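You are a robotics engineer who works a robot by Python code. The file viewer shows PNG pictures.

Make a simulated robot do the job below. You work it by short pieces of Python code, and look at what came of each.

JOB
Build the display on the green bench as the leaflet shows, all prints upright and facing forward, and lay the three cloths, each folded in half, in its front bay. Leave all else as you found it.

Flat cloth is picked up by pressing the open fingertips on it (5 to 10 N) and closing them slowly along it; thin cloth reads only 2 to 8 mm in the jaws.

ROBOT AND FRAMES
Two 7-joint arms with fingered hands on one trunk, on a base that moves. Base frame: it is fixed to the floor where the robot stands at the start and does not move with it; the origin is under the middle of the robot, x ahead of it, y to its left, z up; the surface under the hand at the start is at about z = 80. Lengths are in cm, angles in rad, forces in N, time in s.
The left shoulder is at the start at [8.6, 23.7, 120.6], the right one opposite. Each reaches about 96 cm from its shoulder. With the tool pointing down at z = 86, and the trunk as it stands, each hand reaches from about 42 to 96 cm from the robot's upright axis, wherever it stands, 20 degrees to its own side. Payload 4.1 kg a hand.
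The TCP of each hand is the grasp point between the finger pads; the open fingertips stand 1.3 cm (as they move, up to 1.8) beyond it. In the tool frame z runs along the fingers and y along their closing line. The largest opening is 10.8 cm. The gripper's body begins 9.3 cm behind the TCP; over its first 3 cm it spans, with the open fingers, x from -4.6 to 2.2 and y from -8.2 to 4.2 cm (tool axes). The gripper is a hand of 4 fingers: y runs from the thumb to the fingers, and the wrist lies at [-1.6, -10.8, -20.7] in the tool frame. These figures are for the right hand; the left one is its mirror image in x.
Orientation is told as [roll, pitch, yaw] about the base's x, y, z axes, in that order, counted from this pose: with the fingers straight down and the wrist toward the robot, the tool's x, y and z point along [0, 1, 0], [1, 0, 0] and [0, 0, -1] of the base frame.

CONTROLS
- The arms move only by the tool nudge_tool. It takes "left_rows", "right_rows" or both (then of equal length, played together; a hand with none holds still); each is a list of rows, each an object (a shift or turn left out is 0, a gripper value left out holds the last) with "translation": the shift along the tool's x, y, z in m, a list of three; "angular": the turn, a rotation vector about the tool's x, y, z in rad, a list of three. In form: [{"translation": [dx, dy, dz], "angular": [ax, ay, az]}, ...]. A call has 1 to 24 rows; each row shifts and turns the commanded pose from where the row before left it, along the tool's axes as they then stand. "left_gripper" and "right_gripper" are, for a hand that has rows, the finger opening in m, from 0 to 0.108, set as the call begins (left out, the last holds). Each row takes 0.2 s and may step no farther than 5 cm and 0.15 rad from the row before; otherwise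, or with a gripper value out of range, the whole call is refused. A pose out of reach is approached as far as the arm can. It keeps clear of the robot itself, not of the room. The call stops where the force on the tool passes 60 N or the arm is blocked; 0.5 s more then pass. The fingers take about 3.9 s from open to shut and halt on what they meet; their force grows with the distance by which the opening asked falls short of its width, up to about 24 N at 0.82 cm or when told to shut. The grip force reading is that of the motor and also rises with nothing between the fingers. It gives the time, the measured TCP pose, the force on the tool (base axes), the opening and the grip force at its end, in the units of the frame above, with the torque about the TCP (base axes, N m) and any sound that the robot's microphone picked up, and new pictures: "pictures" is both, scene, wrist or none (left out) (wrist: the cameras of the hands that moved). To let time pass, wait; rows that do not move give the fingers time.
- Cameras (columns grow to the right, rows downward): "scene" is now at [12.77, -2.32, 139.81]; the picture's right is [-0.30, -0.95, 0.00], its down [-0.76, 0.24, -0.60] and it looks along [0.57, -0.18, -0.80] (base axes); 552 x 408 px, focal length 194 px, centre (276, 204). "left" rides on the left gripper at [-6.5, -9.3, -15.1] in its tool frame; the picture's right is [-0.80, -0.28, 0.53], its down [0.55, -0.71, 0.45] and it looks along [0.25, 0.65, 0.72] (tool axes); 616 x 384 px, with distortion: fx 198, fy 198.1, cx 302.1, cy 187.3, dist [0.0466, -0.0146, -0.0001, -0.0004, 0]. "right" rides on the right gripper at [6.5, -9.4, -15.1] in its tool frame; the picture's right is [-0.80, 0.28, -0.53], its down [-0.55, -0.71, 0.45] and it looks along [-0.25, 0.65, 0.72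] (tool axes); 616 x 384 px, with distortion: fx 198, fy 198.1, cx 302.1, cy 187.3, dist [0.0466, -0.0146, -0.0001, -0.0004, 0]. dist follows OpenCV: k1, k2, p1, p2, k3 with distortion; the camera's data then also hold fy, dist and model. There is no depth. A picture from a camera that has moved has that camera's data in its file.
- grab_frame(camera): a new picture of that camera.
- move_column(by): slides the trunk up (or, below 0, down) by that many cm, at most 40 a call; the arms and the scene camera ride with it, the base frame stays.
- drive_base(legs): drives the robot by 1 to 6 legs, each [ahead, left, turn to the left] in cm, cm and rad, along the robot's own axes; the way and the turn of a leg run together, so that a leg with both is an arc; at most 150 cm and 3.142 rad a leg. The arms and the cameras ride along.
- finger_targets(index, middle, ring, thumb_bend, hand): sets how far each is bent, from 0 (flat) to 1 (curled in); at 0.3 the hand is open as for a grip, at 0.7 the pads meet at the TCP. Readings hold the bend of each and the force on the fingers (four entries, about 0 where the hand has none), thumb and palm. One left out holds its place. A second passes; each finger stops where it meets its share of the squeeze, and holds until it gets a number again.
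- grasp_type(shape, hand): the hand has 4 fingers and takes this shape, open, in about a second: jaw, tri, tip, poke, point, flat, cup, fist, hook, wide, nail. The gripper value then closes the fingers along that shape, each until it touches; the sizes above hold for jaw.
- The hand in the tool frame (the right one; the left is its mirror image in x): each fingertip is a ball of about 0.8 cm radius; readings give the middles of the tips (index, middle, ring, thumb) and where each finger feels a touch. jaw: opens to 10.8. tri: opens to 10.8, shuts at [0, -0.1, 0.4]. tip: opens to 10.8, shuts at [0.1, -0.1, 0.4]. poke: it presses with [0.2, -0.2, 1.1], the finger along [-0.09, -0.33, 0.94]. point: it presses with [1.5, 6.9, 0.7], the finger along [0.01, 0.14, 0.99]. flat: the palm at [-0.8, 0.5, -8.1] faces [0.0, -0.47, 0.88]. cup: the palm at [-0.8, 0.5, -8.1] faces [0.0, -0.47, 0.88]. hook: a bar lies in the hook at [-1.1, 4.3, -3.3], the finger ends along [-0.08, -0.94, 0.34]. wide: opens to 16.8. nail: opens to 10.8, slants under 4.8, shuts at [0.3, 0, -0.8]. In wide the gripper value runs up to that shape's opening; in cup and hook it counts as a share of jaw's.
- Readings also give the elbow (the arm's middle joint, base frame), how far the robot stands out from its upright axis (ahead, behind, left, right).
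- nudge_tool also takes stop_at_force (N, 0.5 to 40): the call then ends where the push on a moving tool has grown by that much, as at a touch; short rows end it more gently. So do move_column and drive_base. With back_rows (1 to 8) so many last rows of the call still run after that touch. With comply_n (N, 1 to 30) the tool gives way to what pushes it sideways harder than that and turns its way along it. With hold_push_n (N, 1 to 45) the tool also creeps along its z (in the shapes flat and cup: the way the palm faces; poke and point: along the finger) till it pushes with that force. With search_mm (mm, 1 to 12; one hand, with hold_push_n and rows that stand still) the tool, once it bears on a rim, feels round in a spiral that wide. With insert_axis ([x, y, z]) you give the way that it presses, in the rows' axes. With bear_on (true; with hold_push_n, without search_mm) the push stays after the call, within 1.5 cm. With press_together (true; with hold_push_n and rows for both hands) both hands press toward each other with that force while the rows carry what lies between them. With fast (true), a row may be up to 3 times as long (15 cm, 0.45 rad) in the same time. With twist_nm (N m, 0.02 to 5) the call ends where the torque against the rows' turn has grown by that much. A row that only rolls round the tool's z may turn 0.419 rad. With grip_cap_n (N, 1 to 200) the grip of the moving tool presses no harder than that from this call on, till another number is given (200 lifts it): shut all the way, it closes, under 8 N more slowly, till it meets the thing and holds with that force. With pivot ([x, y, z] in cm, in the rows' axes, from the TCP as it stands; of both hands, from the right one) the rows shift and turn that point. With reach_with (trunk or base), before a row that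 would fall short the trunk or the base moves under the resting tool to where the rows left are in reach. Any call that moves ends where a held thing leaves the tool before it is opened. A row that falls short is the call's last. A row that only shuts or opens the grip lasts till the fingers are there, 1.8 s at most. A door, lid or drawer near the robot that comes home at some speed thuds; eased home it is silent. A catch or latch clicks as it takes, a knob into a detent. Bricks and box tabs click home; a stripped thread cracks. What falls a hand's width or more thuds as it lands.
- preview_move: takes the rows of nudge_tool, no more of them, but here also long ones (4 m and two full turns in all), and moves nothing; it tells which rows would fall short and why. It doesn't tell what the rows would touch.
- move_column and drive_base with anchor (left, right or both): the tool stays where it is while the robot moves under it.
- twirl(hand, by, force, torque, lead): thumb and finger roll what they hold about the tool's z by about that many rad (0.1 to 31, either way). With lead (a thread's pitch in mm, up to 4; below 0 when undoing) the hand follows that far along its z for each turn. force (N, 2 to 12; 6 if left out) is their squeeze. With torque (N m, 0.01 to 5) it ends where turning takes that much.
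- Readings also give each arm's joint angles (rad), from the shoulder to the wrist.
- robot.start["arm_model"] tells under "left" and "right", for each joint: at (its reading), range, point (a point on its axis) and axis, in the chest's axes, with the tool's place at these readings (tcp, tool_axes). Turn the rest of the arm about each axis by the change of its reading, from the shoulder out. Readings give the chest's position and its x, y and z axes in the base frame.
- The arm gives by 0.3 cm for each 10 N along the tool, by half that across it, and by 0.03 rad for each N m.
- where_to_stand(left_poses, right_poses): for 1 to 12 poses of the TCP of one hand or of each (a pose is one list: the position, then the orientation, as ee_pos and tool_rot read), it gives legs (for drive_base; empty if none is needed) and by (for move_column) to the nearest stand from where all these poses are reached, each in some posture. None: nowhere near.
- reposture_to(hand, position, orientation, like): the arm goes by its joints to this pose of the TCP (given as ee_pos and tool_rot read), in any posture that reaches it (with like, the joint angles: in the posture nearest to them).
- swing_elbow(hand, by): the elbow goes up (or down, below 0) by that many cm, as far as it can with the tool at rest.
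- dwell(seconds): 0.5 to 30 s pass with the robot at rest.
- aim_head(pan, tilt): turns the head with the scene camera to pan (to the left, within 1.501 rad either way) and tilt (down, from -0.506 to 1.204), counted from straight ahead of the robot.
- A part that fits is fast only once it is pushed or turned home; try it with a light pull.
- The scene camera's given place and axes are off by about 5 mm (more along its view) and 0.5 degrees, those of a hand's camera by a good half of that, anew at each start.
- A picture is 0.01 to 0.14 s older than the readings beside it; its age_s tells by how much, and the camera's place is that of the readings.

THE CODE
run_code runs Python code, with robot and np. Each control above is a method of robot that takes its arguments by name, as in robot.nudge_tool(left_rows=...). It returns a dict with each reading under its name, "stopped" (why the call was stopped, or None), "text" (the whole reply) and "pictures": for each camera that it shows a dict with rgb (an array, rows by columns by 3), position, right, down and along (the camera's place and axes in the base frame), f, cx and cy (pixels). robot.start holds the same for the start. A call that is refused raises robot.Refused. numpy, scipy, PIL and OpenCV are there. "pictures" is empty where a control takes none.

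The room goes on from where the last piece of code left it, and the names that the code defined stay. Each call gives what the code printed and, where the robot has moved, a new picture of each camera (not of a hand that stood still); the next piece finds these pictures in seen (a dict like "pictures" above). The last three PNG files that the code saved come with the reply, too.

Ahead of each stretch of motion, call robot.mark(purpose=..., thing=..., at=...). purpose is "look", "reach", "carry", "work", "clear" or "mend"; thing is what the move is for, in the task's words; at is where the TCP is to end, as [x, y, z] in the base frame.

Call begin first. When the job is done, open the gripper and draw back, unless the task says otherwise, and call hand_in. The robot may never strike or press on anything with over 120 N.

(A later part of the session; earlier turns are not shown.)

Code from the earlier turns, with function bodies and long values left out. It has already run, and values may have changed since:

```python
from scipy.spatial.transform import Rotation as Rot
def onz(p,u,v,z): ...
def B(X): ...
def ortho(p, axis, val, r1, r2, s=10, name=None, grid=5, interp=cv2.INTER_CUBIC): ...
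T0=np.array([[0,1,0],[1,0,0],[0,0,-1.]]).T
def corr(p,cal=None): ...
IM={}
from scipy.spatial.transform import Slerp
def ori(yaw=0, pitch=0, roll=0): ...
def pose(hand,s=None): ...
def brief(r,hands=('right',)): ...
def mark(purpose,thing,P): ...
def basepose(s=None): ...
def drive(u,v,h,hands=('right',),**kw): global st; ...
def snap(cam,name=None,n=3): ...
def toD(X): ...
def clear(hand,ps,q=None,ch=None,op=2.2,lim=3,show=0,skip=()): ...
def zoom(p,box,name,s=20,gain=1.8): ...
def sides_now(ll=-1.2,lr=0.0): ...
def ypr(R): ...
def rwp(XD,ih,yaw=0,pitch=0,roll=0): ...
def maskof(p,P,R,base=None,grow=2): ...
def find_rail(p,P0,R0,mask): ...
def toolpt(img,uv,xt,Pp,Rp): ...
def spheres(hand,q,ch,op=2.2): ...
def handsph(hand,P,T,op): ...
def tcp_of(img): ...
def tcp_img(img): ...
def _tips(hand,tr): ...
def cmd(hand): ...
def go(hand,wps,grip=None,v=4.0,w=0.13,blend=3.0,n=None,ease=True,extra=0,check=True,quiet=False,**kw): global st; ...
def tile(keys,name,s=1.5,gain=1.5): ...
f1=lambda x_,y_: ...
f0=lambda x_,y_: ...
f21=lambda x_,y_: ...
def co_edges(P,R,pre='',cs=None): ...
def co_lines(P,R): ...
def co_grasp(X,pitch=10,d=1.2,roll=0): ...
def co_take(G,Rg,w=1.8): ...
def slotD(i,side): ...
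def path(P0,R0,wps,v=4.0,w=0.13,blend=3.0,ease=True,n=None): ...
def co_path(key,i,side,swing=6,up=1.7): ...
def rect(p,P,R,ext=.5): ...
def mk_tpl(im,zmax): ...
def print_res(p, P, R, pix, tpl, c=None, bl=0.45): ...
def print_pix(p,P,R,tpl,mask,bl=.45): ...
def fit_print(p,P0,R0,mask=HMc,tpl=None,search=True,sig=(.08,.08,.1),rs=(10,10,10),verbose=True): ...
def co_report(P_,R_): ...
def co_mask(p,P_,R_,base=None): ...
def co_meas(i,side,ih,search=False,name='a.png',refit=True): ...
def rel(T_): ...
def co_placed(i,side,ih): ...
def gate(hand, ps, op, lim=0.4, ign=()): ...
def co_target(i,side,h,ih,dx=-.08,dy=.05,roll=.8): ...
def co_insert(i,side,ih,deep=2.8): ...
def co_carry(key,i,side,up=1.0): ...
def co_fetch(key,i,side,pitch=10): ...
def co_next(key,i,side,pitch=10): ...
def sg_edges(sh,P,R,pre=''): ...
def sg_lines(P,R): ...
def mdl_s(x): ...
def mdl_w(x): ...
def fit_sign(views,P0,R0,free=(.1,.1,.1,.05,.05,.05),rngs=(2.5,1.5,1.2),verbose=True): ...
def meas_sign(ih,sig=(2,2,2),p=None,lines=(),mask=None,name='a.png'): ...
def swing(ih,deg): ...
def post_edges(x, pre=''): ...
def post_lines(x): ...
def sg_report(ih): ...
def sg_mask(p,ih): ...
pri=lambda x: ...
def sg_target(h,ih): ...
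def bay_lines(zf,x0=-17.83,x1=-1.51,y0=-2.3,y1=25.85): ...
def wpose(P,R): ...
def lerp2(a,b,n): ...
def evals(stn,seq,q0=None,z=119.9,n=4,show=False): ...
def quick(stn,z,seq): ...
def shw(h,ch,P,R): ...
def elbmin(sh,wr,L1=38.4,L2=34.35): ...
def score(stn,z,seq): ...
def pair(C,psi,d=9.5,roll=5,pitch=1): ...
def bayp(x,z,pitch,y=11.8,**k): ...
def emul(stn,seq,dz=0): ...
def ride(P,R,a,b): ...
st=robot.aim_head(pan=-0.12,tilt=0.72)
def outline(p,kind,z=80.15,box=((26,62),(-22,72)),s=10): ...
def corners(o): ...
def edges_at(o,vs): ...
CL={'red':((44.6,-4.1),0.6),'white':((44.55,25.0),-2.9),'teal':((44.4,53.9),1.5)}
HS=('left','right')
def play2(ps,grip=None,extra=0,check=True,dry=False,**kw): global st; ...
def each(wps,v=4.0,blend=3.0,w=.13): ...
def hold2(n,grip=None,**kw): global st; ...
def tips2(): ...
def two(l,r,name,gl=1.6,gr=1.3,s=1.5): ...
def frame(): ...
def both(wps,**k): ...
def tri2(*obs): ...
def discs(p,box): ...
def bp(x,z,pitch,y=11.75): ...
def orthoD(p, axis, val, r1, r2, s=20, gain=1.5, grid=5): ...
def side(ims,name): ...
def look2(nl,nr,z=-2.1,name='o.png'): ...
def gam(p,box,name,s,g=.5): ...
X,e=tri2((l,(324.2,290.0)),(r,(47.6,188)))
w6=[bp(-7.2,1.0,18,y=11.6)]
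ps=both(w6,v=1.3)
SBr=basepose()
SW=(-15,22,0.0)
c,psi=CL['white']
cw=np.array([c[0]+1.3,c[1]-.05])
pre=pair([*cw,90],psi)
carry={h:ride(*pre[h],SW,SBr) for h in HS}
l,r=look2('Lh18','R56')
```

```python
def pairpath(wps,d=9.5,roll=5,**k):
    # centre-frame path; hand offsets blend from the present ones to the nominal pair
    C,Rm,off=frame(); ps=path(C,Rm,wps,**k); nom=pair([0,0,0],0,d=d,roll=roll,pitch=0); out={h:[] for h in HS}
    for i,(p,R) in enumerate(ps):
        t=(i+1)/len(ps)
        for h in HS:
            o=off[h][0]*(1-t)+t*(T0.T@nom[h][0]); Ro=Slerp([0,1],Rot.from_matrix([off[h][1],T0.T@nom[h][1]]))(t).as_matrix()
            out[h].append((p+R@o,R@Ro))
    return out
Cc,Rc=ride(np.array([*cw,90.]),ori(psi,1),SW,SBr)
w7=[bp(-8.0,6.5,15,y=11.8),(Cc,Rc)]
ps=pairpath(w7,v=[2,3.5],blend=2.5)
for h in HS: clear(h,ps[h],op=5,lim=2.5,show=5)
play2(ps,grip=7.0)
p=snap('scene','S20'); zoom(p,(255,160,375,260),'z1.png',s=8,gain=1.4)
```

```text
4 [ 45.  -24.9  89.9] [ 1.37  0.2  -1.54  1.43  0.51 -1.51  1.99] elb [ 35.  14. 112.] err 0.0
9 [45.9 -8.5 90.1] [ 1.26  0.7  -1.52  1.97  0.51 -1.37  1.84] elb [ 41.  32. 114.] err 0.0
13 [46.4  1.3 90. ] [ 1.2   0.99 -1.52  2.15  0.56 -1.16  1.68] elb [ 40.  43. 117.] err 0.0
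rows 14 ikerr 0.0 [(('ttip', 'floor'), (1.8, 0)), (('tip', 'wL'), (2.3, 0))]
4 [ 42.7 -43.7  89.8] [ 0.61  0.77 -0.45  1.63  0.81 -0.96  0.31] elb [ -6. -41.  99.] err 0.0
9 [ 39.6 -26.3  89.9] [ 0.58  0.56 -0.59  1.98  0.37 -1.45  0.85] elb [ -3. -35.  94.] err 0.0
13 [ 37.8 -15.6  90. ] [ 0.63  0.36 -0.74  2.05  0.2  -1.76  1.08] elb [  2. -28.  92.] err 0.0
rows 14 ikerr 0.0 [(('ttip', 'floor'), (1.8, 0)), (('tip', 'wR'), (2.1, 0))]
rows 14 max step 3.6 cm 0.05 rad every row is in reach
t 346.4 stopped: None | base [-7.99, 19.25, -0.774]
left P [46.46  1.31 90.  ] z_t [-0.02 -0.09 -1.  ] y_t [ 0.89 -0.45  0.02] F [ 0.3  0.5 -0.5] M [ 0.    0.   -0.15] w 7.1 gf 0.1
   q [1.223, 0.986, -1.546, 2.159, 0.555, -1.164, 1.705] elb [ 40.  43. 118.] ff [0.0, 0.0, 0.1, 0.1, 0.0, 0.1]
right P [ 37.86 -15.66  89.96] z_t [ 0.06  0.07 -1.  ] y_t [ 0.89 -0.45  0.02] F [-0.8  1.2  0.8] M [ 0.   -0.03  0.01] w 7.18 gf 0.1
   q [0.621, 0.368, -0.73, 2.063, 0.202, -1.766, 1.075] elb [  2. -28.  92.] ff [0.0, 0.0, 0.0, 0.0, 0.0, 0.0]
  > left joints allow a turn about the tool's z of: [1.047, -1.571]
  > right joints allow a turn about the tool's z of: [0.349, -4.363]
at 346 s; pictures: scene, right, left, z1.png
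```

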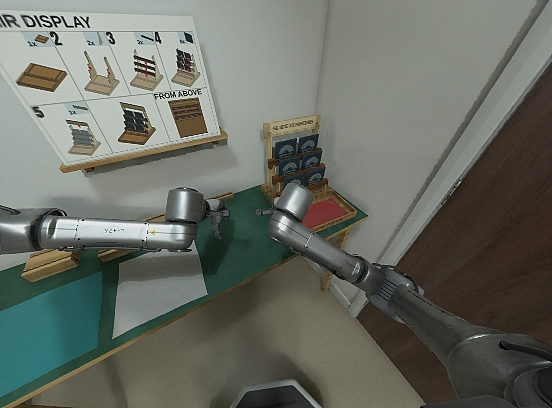

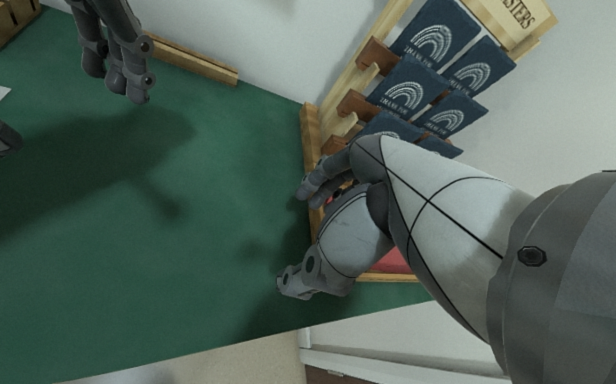

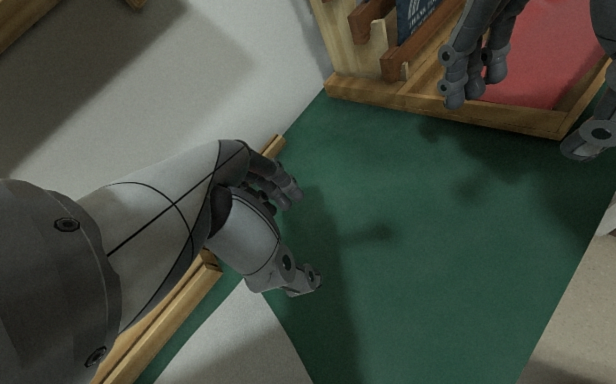

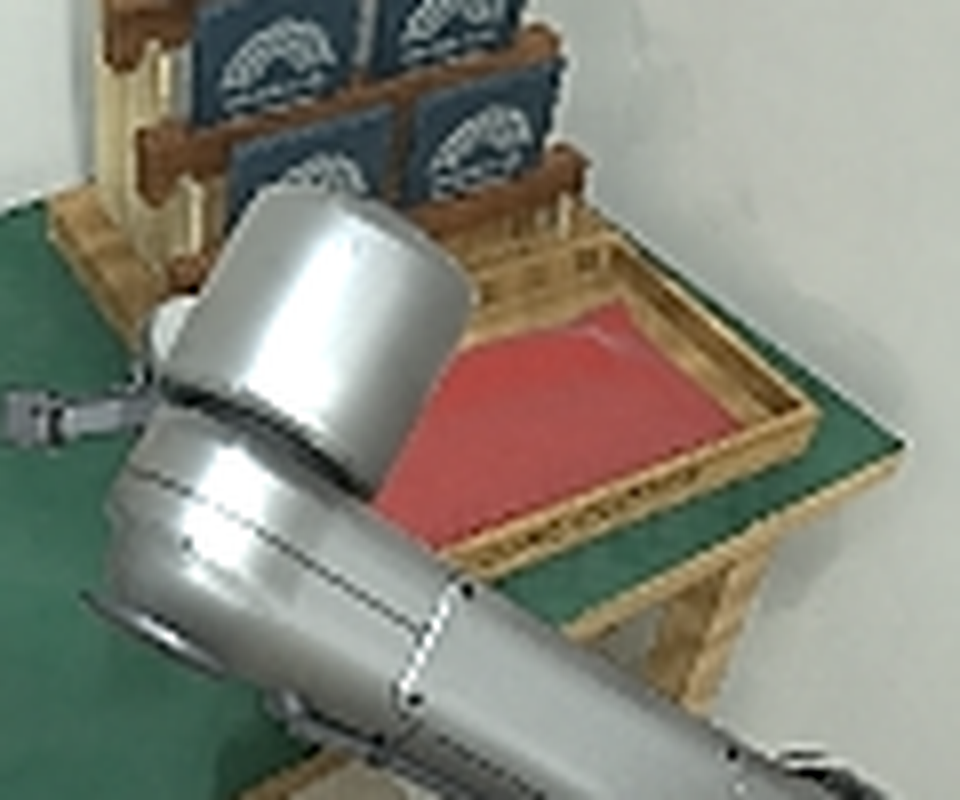

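```python
a2=pair([*cw,81.6],psi)
mark('reach','white cloth',a2['right'][0]-[0,0,.3])
drive(*SW,hands=HS)
l=snap('left','Lh19'); r=snap('right','R57'); p=snap('scene','S21')
for k in ('Lh19','R57'):
    o=outline(IM[k],'white',box=((29.8,59.5),(9,40))); print('white',k,corners(o).round(1).tolist() if o is not None else None)
side([ortho(corr(l),'z',80.15,(28,60),(9,41),s=25).point(lambda x:min(255,x*1.5)),ortho(corr(r),'z',80.15,(28,60),(9,41),s=25).point(lambda x:min(255,x*1.3))],'o.png')
zoom(p,(340,180,480,290),'z1.png',s=7,gain=1.4)
```

```text
t 348.5 stopped: None | base [-6.65, 25.98, -0.36]
left P [46.49 33.94 90.  ] z_t [ 0.01 -0.09 -1.  ] y_t [ 1.   -0.06  0.02] F [-0.6  0.4  0.2] M [ 0.06 -0.11  0.05] w 7.1 gf 0.1
   q [1.222, 0.988, -1.546, 2.161, 0.555, -1.164, 1.705] elb [ 24.  69. 118.] ff [0.1, 0.1, 0.1, 0.0, 0.0, 0.1]
right P [45.43 14.97 89.99] z_t [ 0.02  0.09 -1.  ] y_t [ 1.   -0.05  0.02] F [-0.5  0.8  1. ] M [ 0.11 -0.13  0.01] w 7.18 gf 0.1
   q [0.621, 0.368, -0.731, 2.063, 0.201, -1.766, 1.075] elb [ 17. -11.  92.] ff [0.0, 0.0, 0.0, 0.0, 0.1, 0.1]
stance [-15.    22.07  -0.  ]
white Lh19 [[35.4, 37.8], [33.8, 16.2], [56.2, 14.0], [57.2, 36.8]]
white R57 [[32.4, 30.0], [34.4, 13.2], [59.4, 12.1], [57.4, 36.8]]
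at 348 s; pictures: scene, right, left, o.png, z1.png
```

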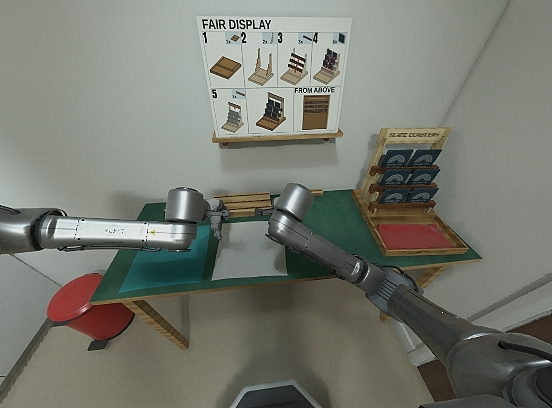

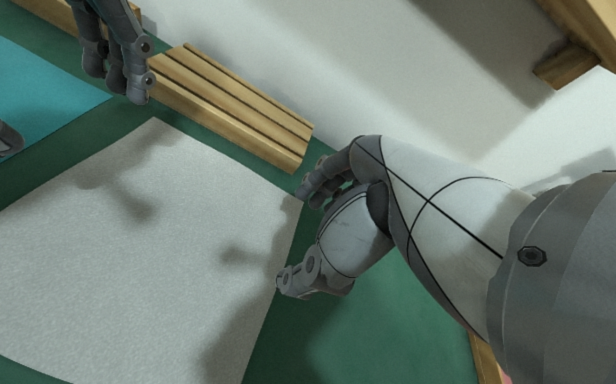

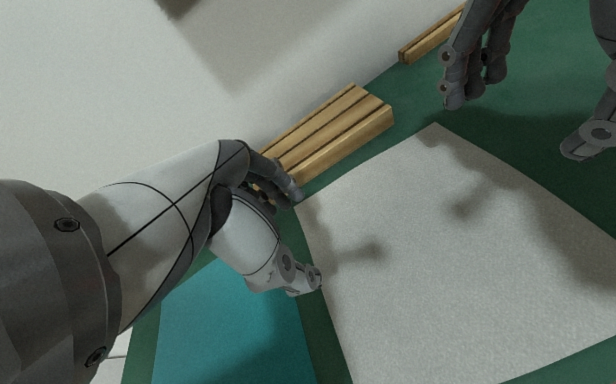

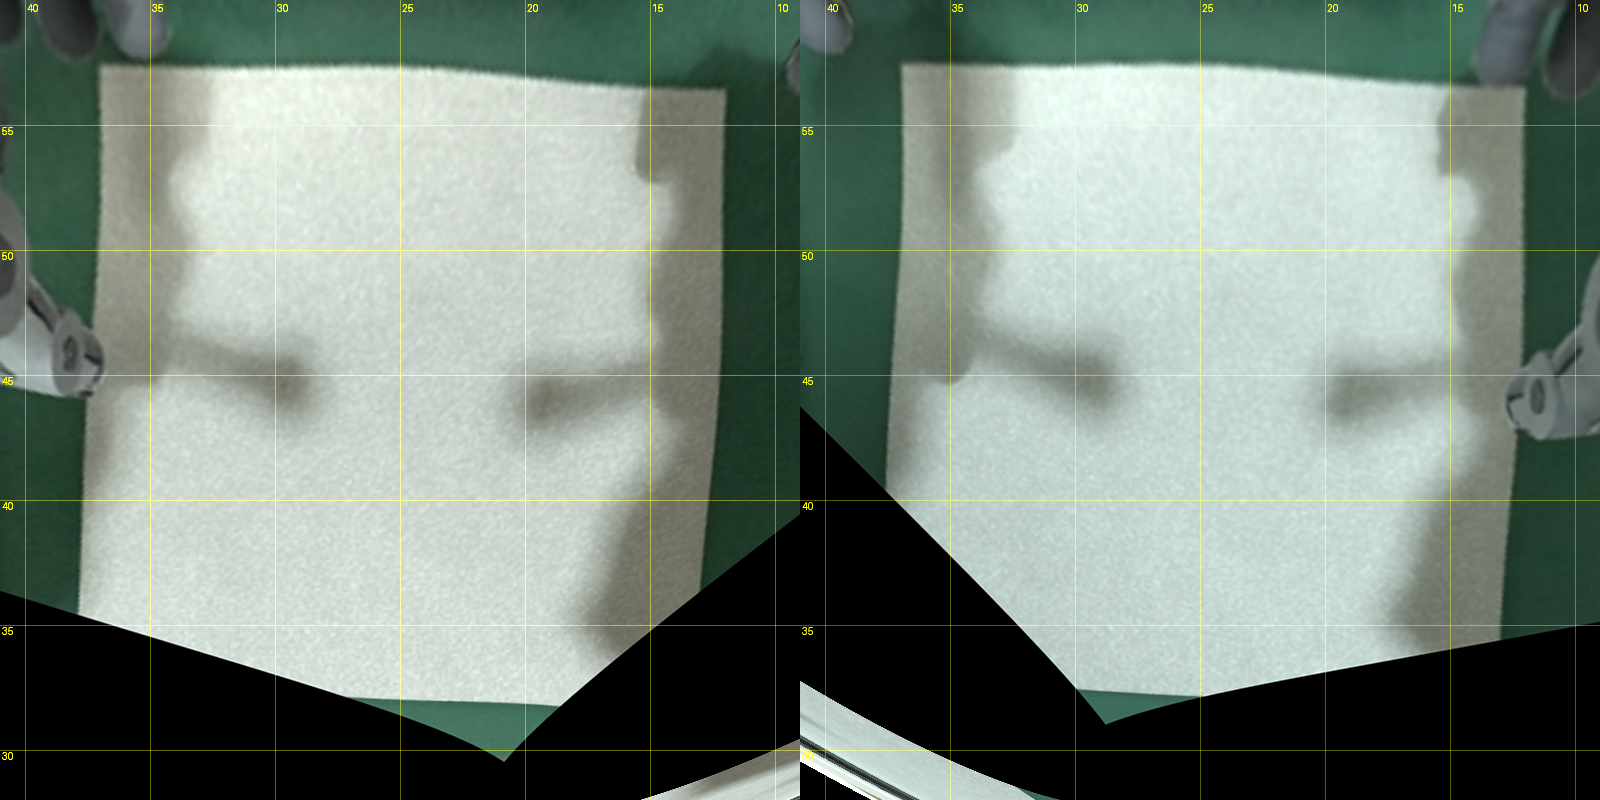

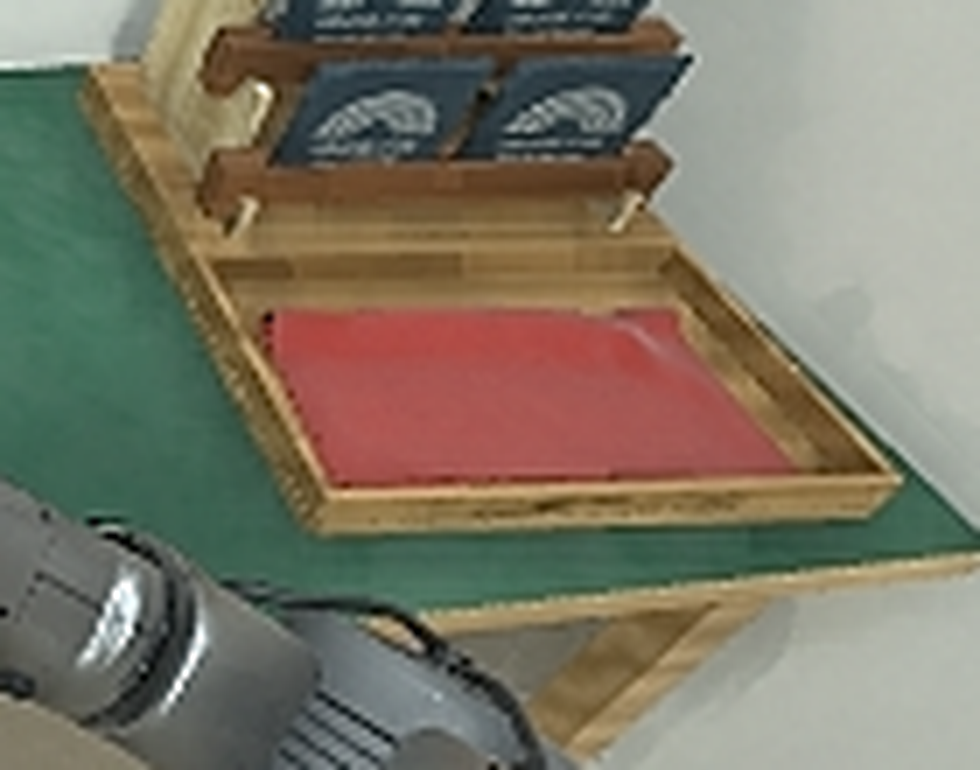

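```python
cw=np.array([45.85,24.75]); psi=-2.9
ps=pairpath([(np.array([*cw,81.55]),ori(psi,1))],v=1.8)
for h in HS: clear(h,ps[h],op=7,lim=3)
play2(ps); tips2()
mark('work','white cloth',ps['right'][-1][0]-[0,0,.3])
hold2(6,hold_push_n=7.5);
```

```text
rows 7 ikerr 0.0 [(('ttip', 'table'), (0.4, 6)), (('tip', 'table'), (0.4, 6)), (('dip', 'table'), (1.9, 6)), (('tIP', 'table'), (2.0, 6)), (('mid', 'table'), (3.0, 6))]
rows 7 ikerr 0.0 [(('ttip', 'table'), (0.4, 6)), (('tip', 'table'), (0.4, 6)), (('dip', 'table'), (1.9, 6)), (('tIP', 'table'), (2.0, 6)), (('mid', 'table'), (3.0, 6))]
rows 7 max step 1.7 cm 0.00 rad every row is in reach
t 350.3 stopped: None | base [-6.65, 25.97, -0.36]
left P [46.36 34.18 81.6 ] z_t [ 0.01 -0.09 -1.  ] y_t [ 1.   -0.06  0.02] F [ 1.   1.  -0.2] M [-0.16  0.05  0.06] w 7.1 gf 0.0
   q [1.08, 0.915, -1.593, 2.032, 0.375, -1.089, 1.737] elb [ 23.  69. 112.] ff [0.0, 0.1, 0.1, 0.1, 0.1, 0.0]
right P [45.41 15.2  81.55] z_t [ 0.02  0.09 -1.  ] y_t [ 1.   -0.05  0.02] F [-1.1  1.4 -0.2] M [ 0.03 -0.33  0.  ] w 7.18 gf 0.0
   q [0.51, 0.363, -0.808, 1.937, 0.093, -1.56, 1.087] elb [ 13. -12.  89.] ff [0.0, 0.0, 0.0, 0.0, 0.1, 0.0]
  > left joints allow a turn about the tool's z of: [6.283, -1.745]
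  > right joints allow a turn about the tool's z of: [0.698, -4.363]
   left tips [[50.44, 33.13, 81.37], [50.59, 34.82, 81.03], [50.79, 36.55, 81.36], [42.23, 34.85, 81.2]]
   right tips [[49.68, 15.94, 81.23], [49.51, 14.13, 81.14], [49.67, 12.3, 81.36], [41.11, 14.95, 81.08]]
t 351.9 stopped: None | base [-6.65, 25.97, -0.36]
left P [46.39 34.17 81.33] z_t [ 0.01 -0.09 -1.  ] y_t [ 1.   -0.06  0.02] F [1.2 3.2 7.6] M [-0.03  0.3  -0.17] w 6.85 gf 0.0
   q [1.075, 0.908, -1.592, 2.021, 0.372, -1.086, 1.731] elb [ 23.  68. 112.] ff [0.0, 0.0, 0.0, 0.1, 0.0, 0.0]
right P [45.4  15.18 81.38] z_t [ 0.02  0.09 -1.  ] y_t [ 1.   -0.05  0.02] F [-1.2 -1.6  9.1] M [ 0.19 -0.02  0.21] w 7.07 gf 0.0
   q [0.508, 0.361, -0.808, 1.929, 0.094, -1.553, 1.084] elb [ 13. -12.  89.] ff [0.1, 0.1, 0.1, 0.1, 0.1, 0.0]
  > left_mean force: [2.35, 1.87, 5.71]
  > right_mean force: [-0.86, -0.36, 6.76]
  > left joints allow a turn about the tool's z of: [6.283, -1.745]
  > right joints allow a turn about the tool's z of: [0.698, -4.363]
   left tips [[50.48, 33.12, 81.11], [50.61, 34.88, 80.88], [50.83, 36.53, 81.11], [42.1, 34.83, 81.0]]
   right tips [[49.67, 15.93, 81.06], [49.51, 13.98, 80.98], [49.66, 12.29, 81.2], [41.1, 14.93, 80.91]]
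at 352 s; pictures: scene, right, left
```

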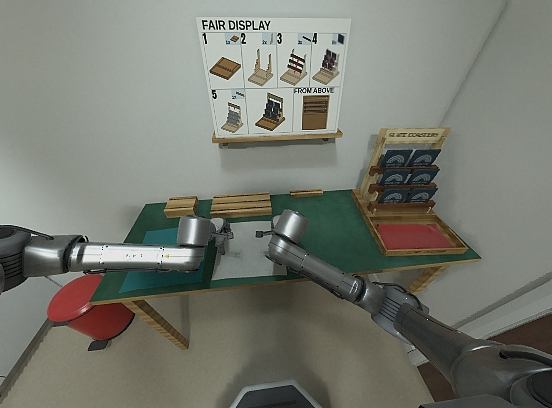

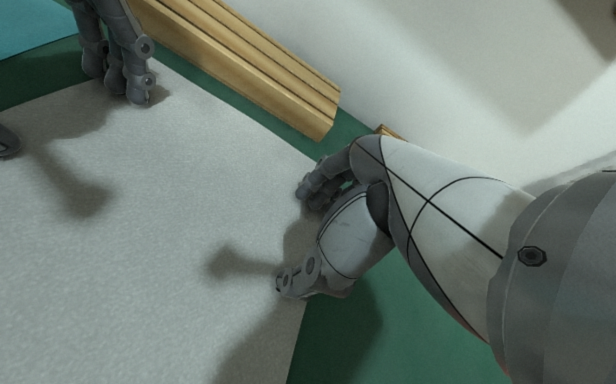

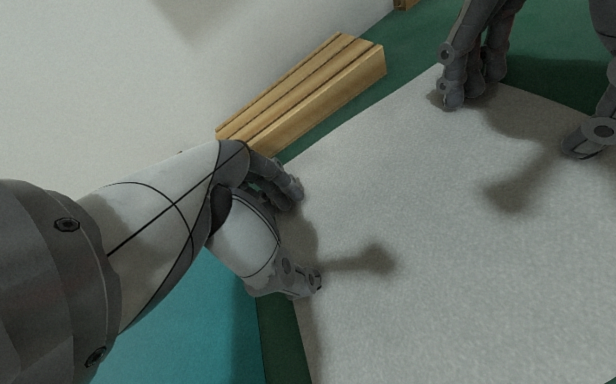

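```python
hold2(4,grip=0,hold_push_n=7.5,grip_cap_n=15)
l=snap('left','Lh20'); r=snap('right','R58')
side([ortho(corr(l),'z',80.15,(28,60),(9,41),s=25).point(lambda x:min(255,x*1.4)),ortho(corr(r),'z',80.15,(28,60),(9,41),s=25).point(lambda x:min(255,x*1.2))],'o.png')
two(l,r,'two.png',gl=1.4,gr=1.2)
for h in HS: print(st[h+'_fingertips'])
```

```text
t 355.6 stopped: stopped in row 3 (right hand): the held thing left the tool; the commanded pose is now the measured one | base [-6.66, 25.97, -0.36]
left P [46.48 34.13 81.28] z_t [ 0.02 -0.09 -1.  ] y_t [ 1.   -0.06  0.02] F [ 1.8  0.9 -0.6] M [-0.04  0.17 -0.1 ] w 1.66 gf 14.7
   q [1.072, 0.908, -1.59, 2.021, 0.367, -1.087, 1.733] elb [ 23.  68. 111.] ff [0.0, 0.1, 0.0, 0.0, 0.1, 0.0]
right P [45.57 15.15 81.39] z_t [ 0.03  0.09 -1.  ] y_t [ 1.   -0.05  0.02] F [-1.8  1.4  3.1] M [-0.13  0.06 -0.02] w 2.04 gf 0.0
   q [0.508, 0.361, -0.808, 1.929, 0.086, -1.552, 1.086] elb [ 13. -12.  89.] ff [0.1, 0.0, 0.0, 0.1, 0.1, 0.0]
  > left_mean force: [2.35, 0.99, 6.15]
  > right_mean force: [1.15, 0.47, 6.47]
  > left joints allow a turn about the tool's z of: [6.283, -1.745]
  > right joints allow a turn about the tool's z of: [0.698, -4.363]
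  > stopped in row 3 (right hand): the held thing left the tool; the commanded pose is now the measured one
   left tips [[45.95, 33.36, 81.15], [48.93, 34.95, 81.03], [47.33, 36.76, 80.94], [45.07, 34.21, 81.15]]
   right tips [[45.66, 15.96, 81.06], [49.18, 14.04, 80.97], [46.16, 12.44, 81.23], [43.84, 15.28, 81.07]]
[[-0.78, -0.49, 0.19], [0.98, 2.39, 0.22], [2.7, 0.69, 0.13], [0.01, -1.42, 0.1]]
[[0.78, 0.04, 0.4], [-0.96, 3.65, 0.43], [-2.68, 0.73, -0.06], [0.01, -1.74, 0.28]]
at 358 s; pictures: scene, right, left, o.png, two.png
```

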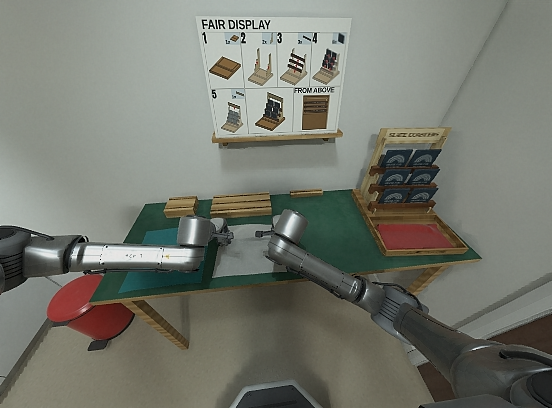

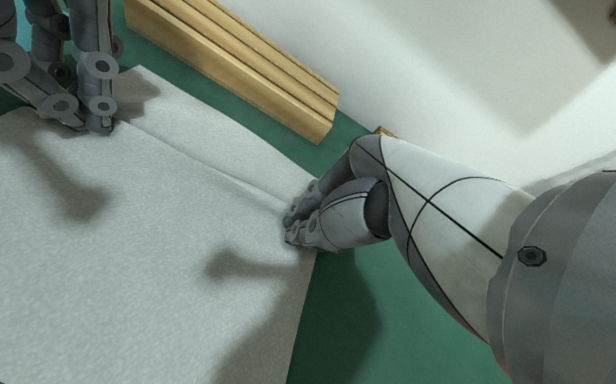

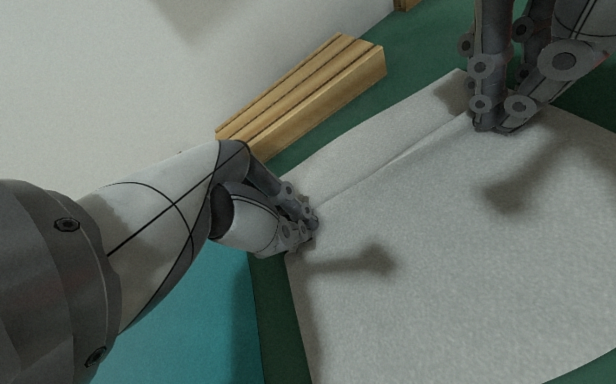

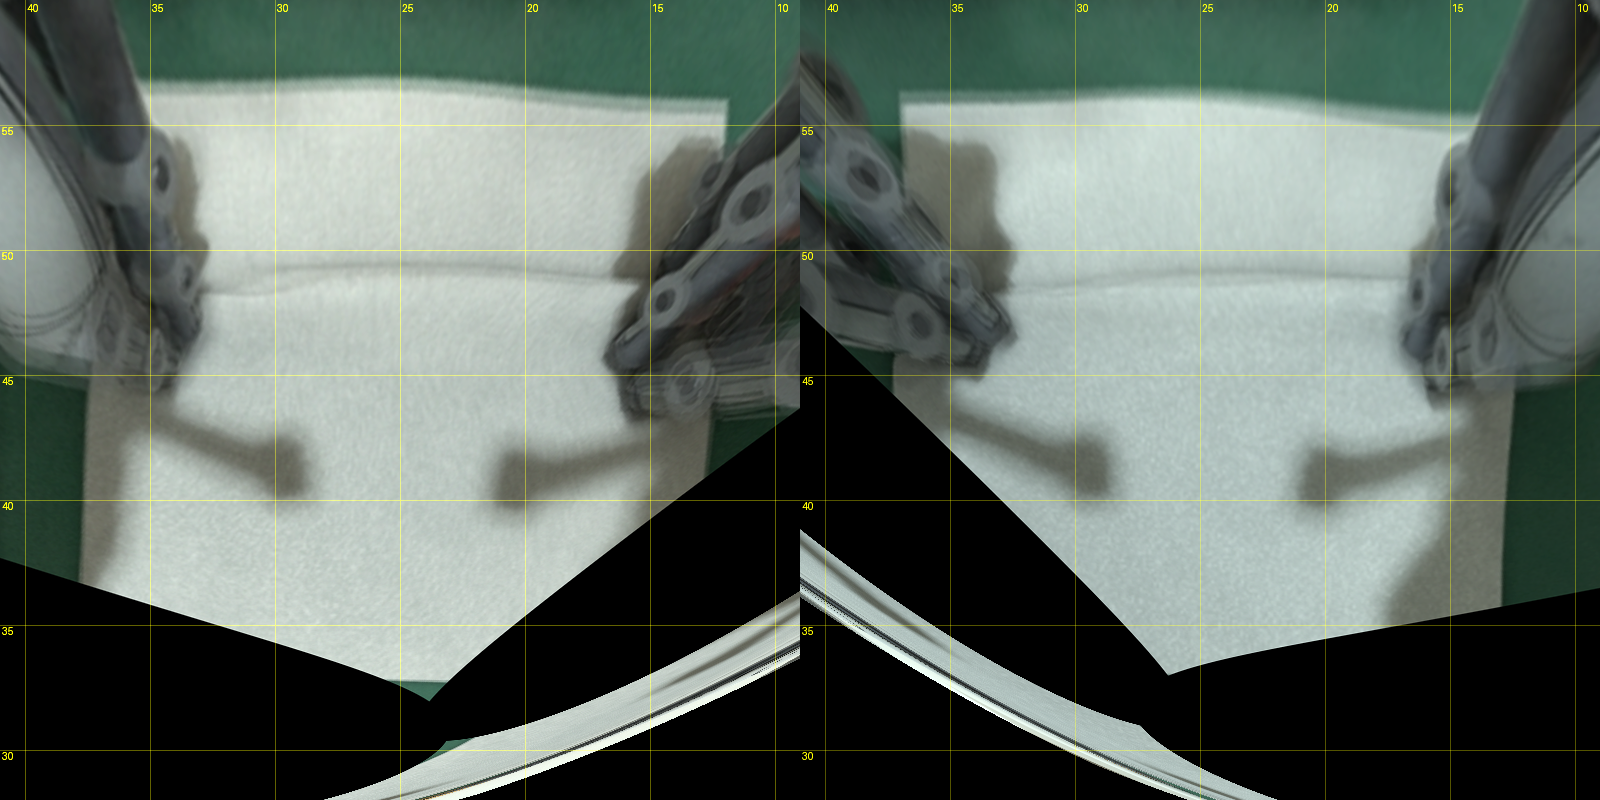

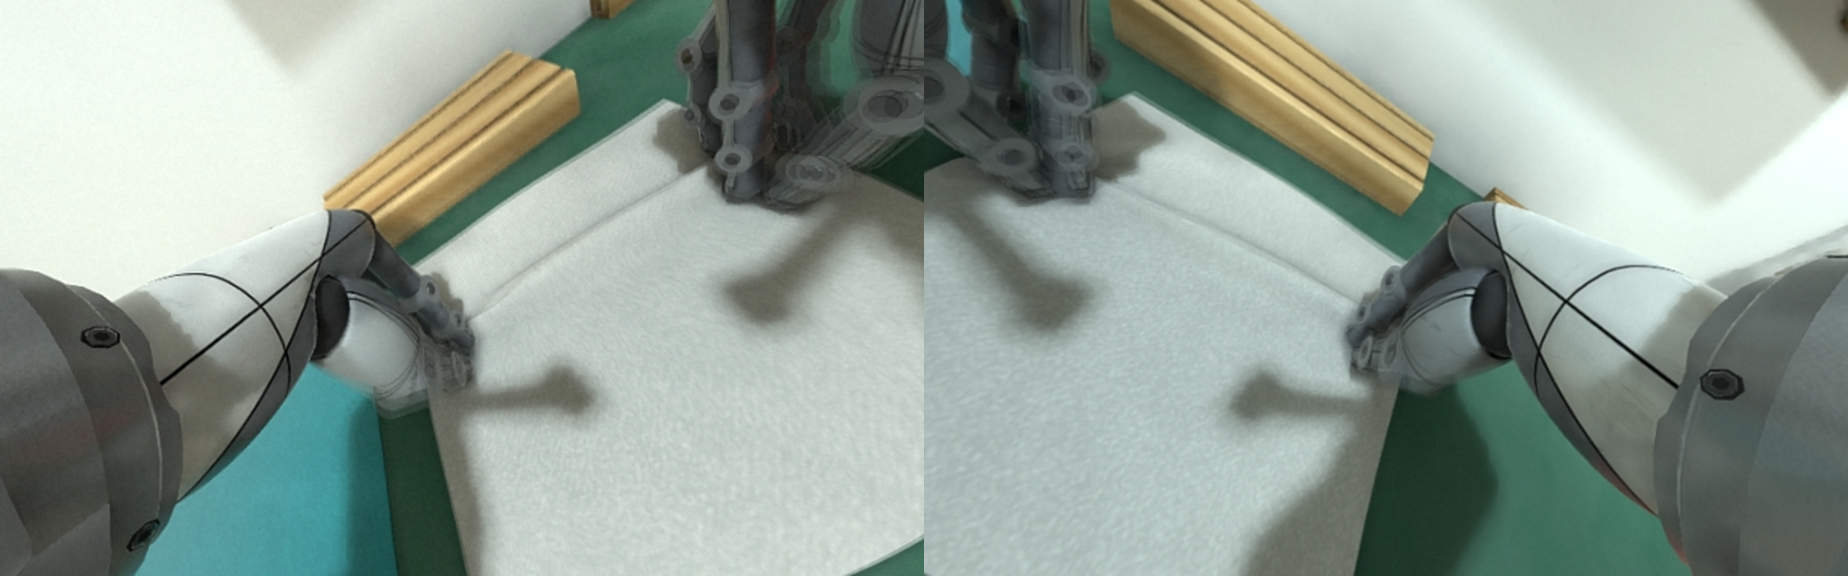

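```python
g=robot.grab_frame(camera='left'); print([k for k in g.keys()][:8]); 
if 'left_fingertips' in g: st={**st,**{k:v for k,v in g.items() if k!='pictures'}}; brief(st,HS); tips2(); print([st[h+'_fingertips'] for h in HS])
l=snap('left','Lh21'); r=snap('right','R59')
side([ortho(corr(l),'z',80.15,(28,60),(9,41),s=25).point(lambda x:min(255,x*1.4)),ortho(corr(r),'z',80.15,(28,60),(9,41),s=25).point(lambda x:min(255,x*1.2))],'o.png')
zoom(l,(430,50,590,170),'z1.png',s=7,gain=1.6); zoom(r,(10,50,170,170),'z2.png',s=7,gain=1.5)
print(robot.preview_move(left_rows=[{'translation':[0,0,0]}],right_rows=[{'translation':[0,0,0]}])['text'])
```

```text
['stopped', 'text', 'taken', 'pictures']
every row is in reach
left fingertips at the last pose, as now bent (base frame): [[55.2, 14.5, 81.0], [56.8, 16.2, 80.9], [56.6, 18.2, 81.0], [55.3, 15.6, 81.0]]
right fingertips at the last pose, as now bent (base frame): [[49.0, -1.1, 80.9], [49.1, -3.2, 81.0], [47.4, -4.3, 81.1], [48.0, -1.4, 80.9]]
at 359 s; pictures: scene, o.png, z1.png, z2.png
```

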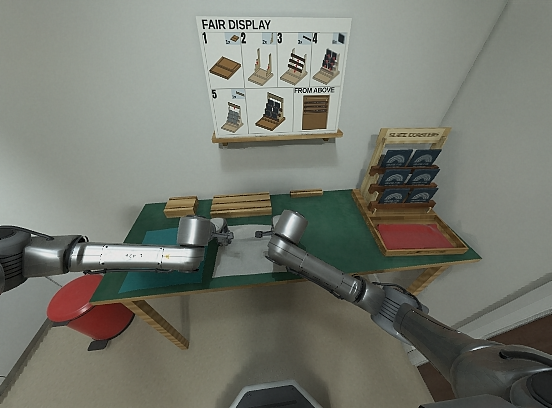

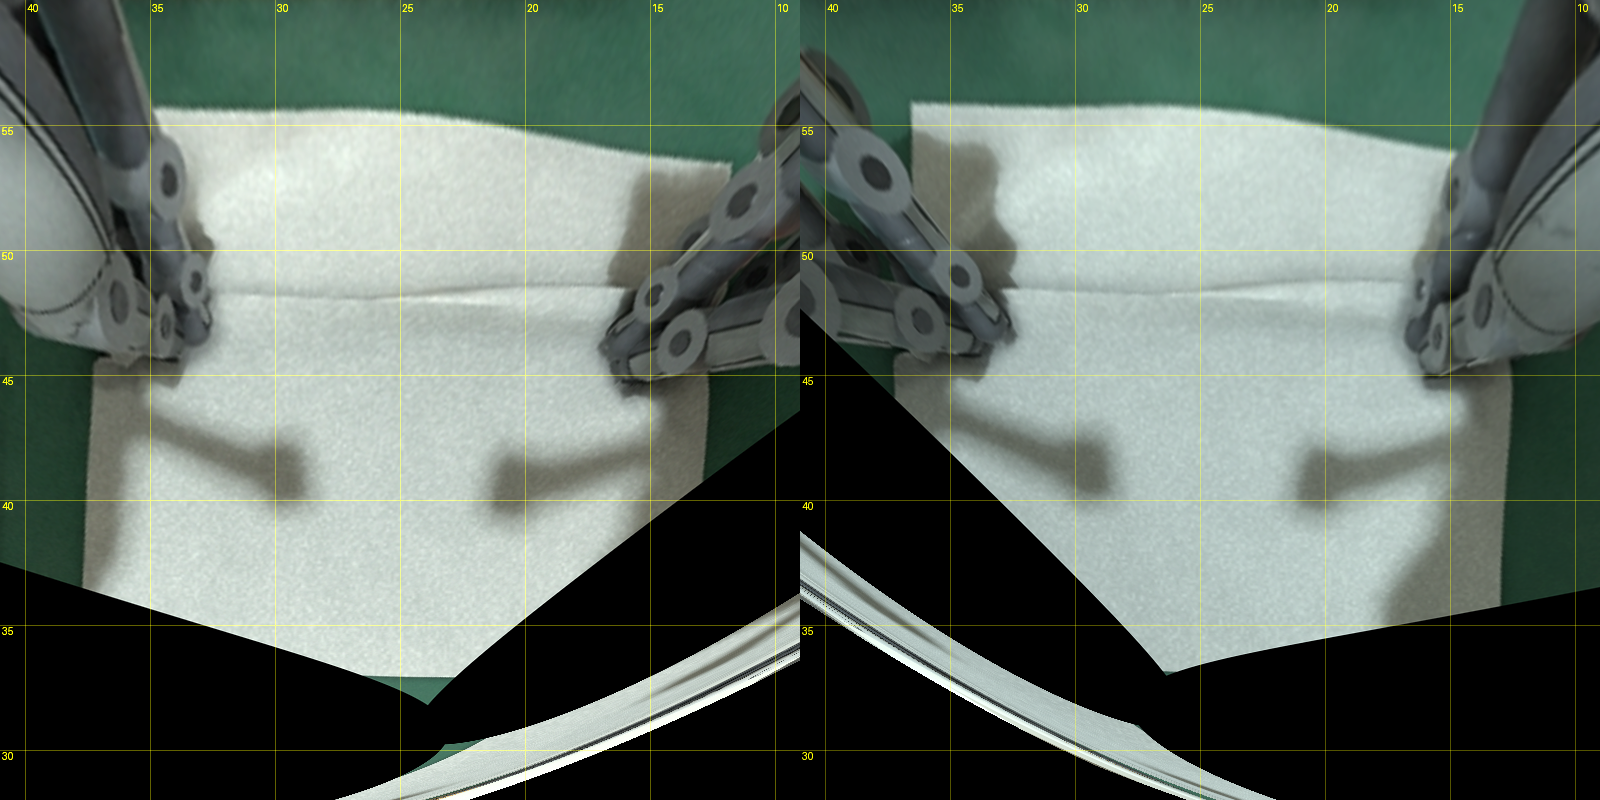

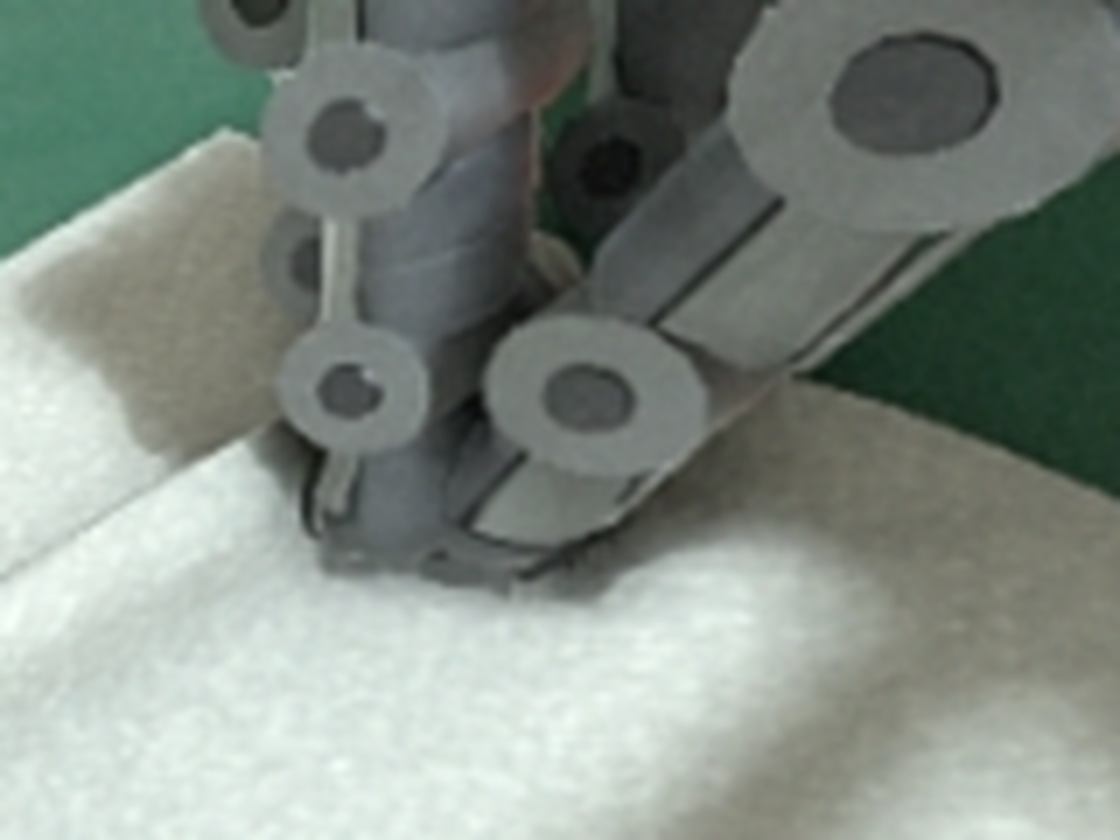

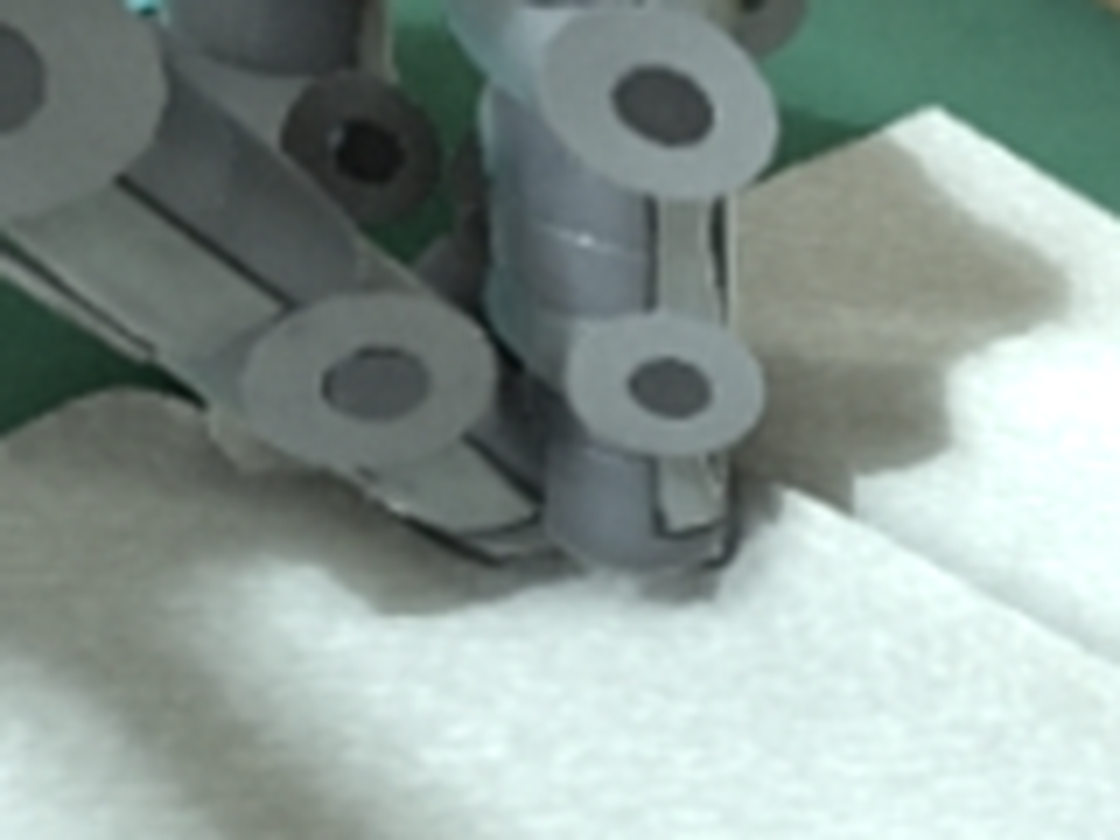

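```python
mark('mend','white cloth',pose('right')[0])
hold2(1,grip=4.2)
l=snap('left','Lh22'); r=snap('right','R60')
def lookT(l,r,vr,name='o.png',g=(1.4,1.2)): side([ortho(corr(l),'z',80.15,(28,60),vr,s=25).point(lambda x:min(255,x*g[0])),ortho(corr(r),'z',80.15,(28,60),vr,s=25).point(lambda x:min(255,x*g[1]))],name)
lookT(l,r,(9,41))
```

```text
t 360.4 stopped: None | base [-6.65, 25.97, -0.36]
left P [46.52 34.1  81.28] z_t [ 0.02 -0.09 -1.  ] y_t [ 1.   -0.06  0.02] F [ 0.8  2.2 -0.7] M [-0.29 -0.05 -0.14] w 3.51 gf 0.0
   q [1.072, 0.908, -1.59, 2.021, 0.368, -1.087, 1.733] elb [ 23.  68. 111.] ff [0.0, 0.1, 0.0, 0.0, 0.0, 0.0]
right P [45.59 15.21 81.3 ] z_t [ 0.03  0.09 -1.  ] y_t [ 1.   -0.05  0.02] F [-2.9  2.7  1.5] M [-0.34 -0.17 -0.27] w 3.51 gf 0.0
   q [0.508, 0.36, -0.81, 1.927, 0.084, -1.55, 1.086] elb [ 13. -12.  89.] ff [0.0, 0.0, 0.0, 0.0, 0.0, 0.0]
  > left_mean force: [1.97, 0.66, 0.4]
  > right_mean force: [-0.97, 2.97, 2.04]
  > left joints allow a turn about the tool's z of: [6.283, -1.745]
  > right joints allow a turn about the tool's z of: [0.698, -4.363]
   left tips [[49.07, 33.12, 81.05], [49.08, 34.97, 80.93], [49.41, 36.72, 81.05], [44.65, 34.2, 81.06]]
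   right tips [[48.11, 16.06, 81.06], [48.13, 14.08, 80.99], [48.28, 12.38, 81.21], [43.95, 15.3, 81.15]]
at 361 s; pictures: scene, right, left, o.png
```

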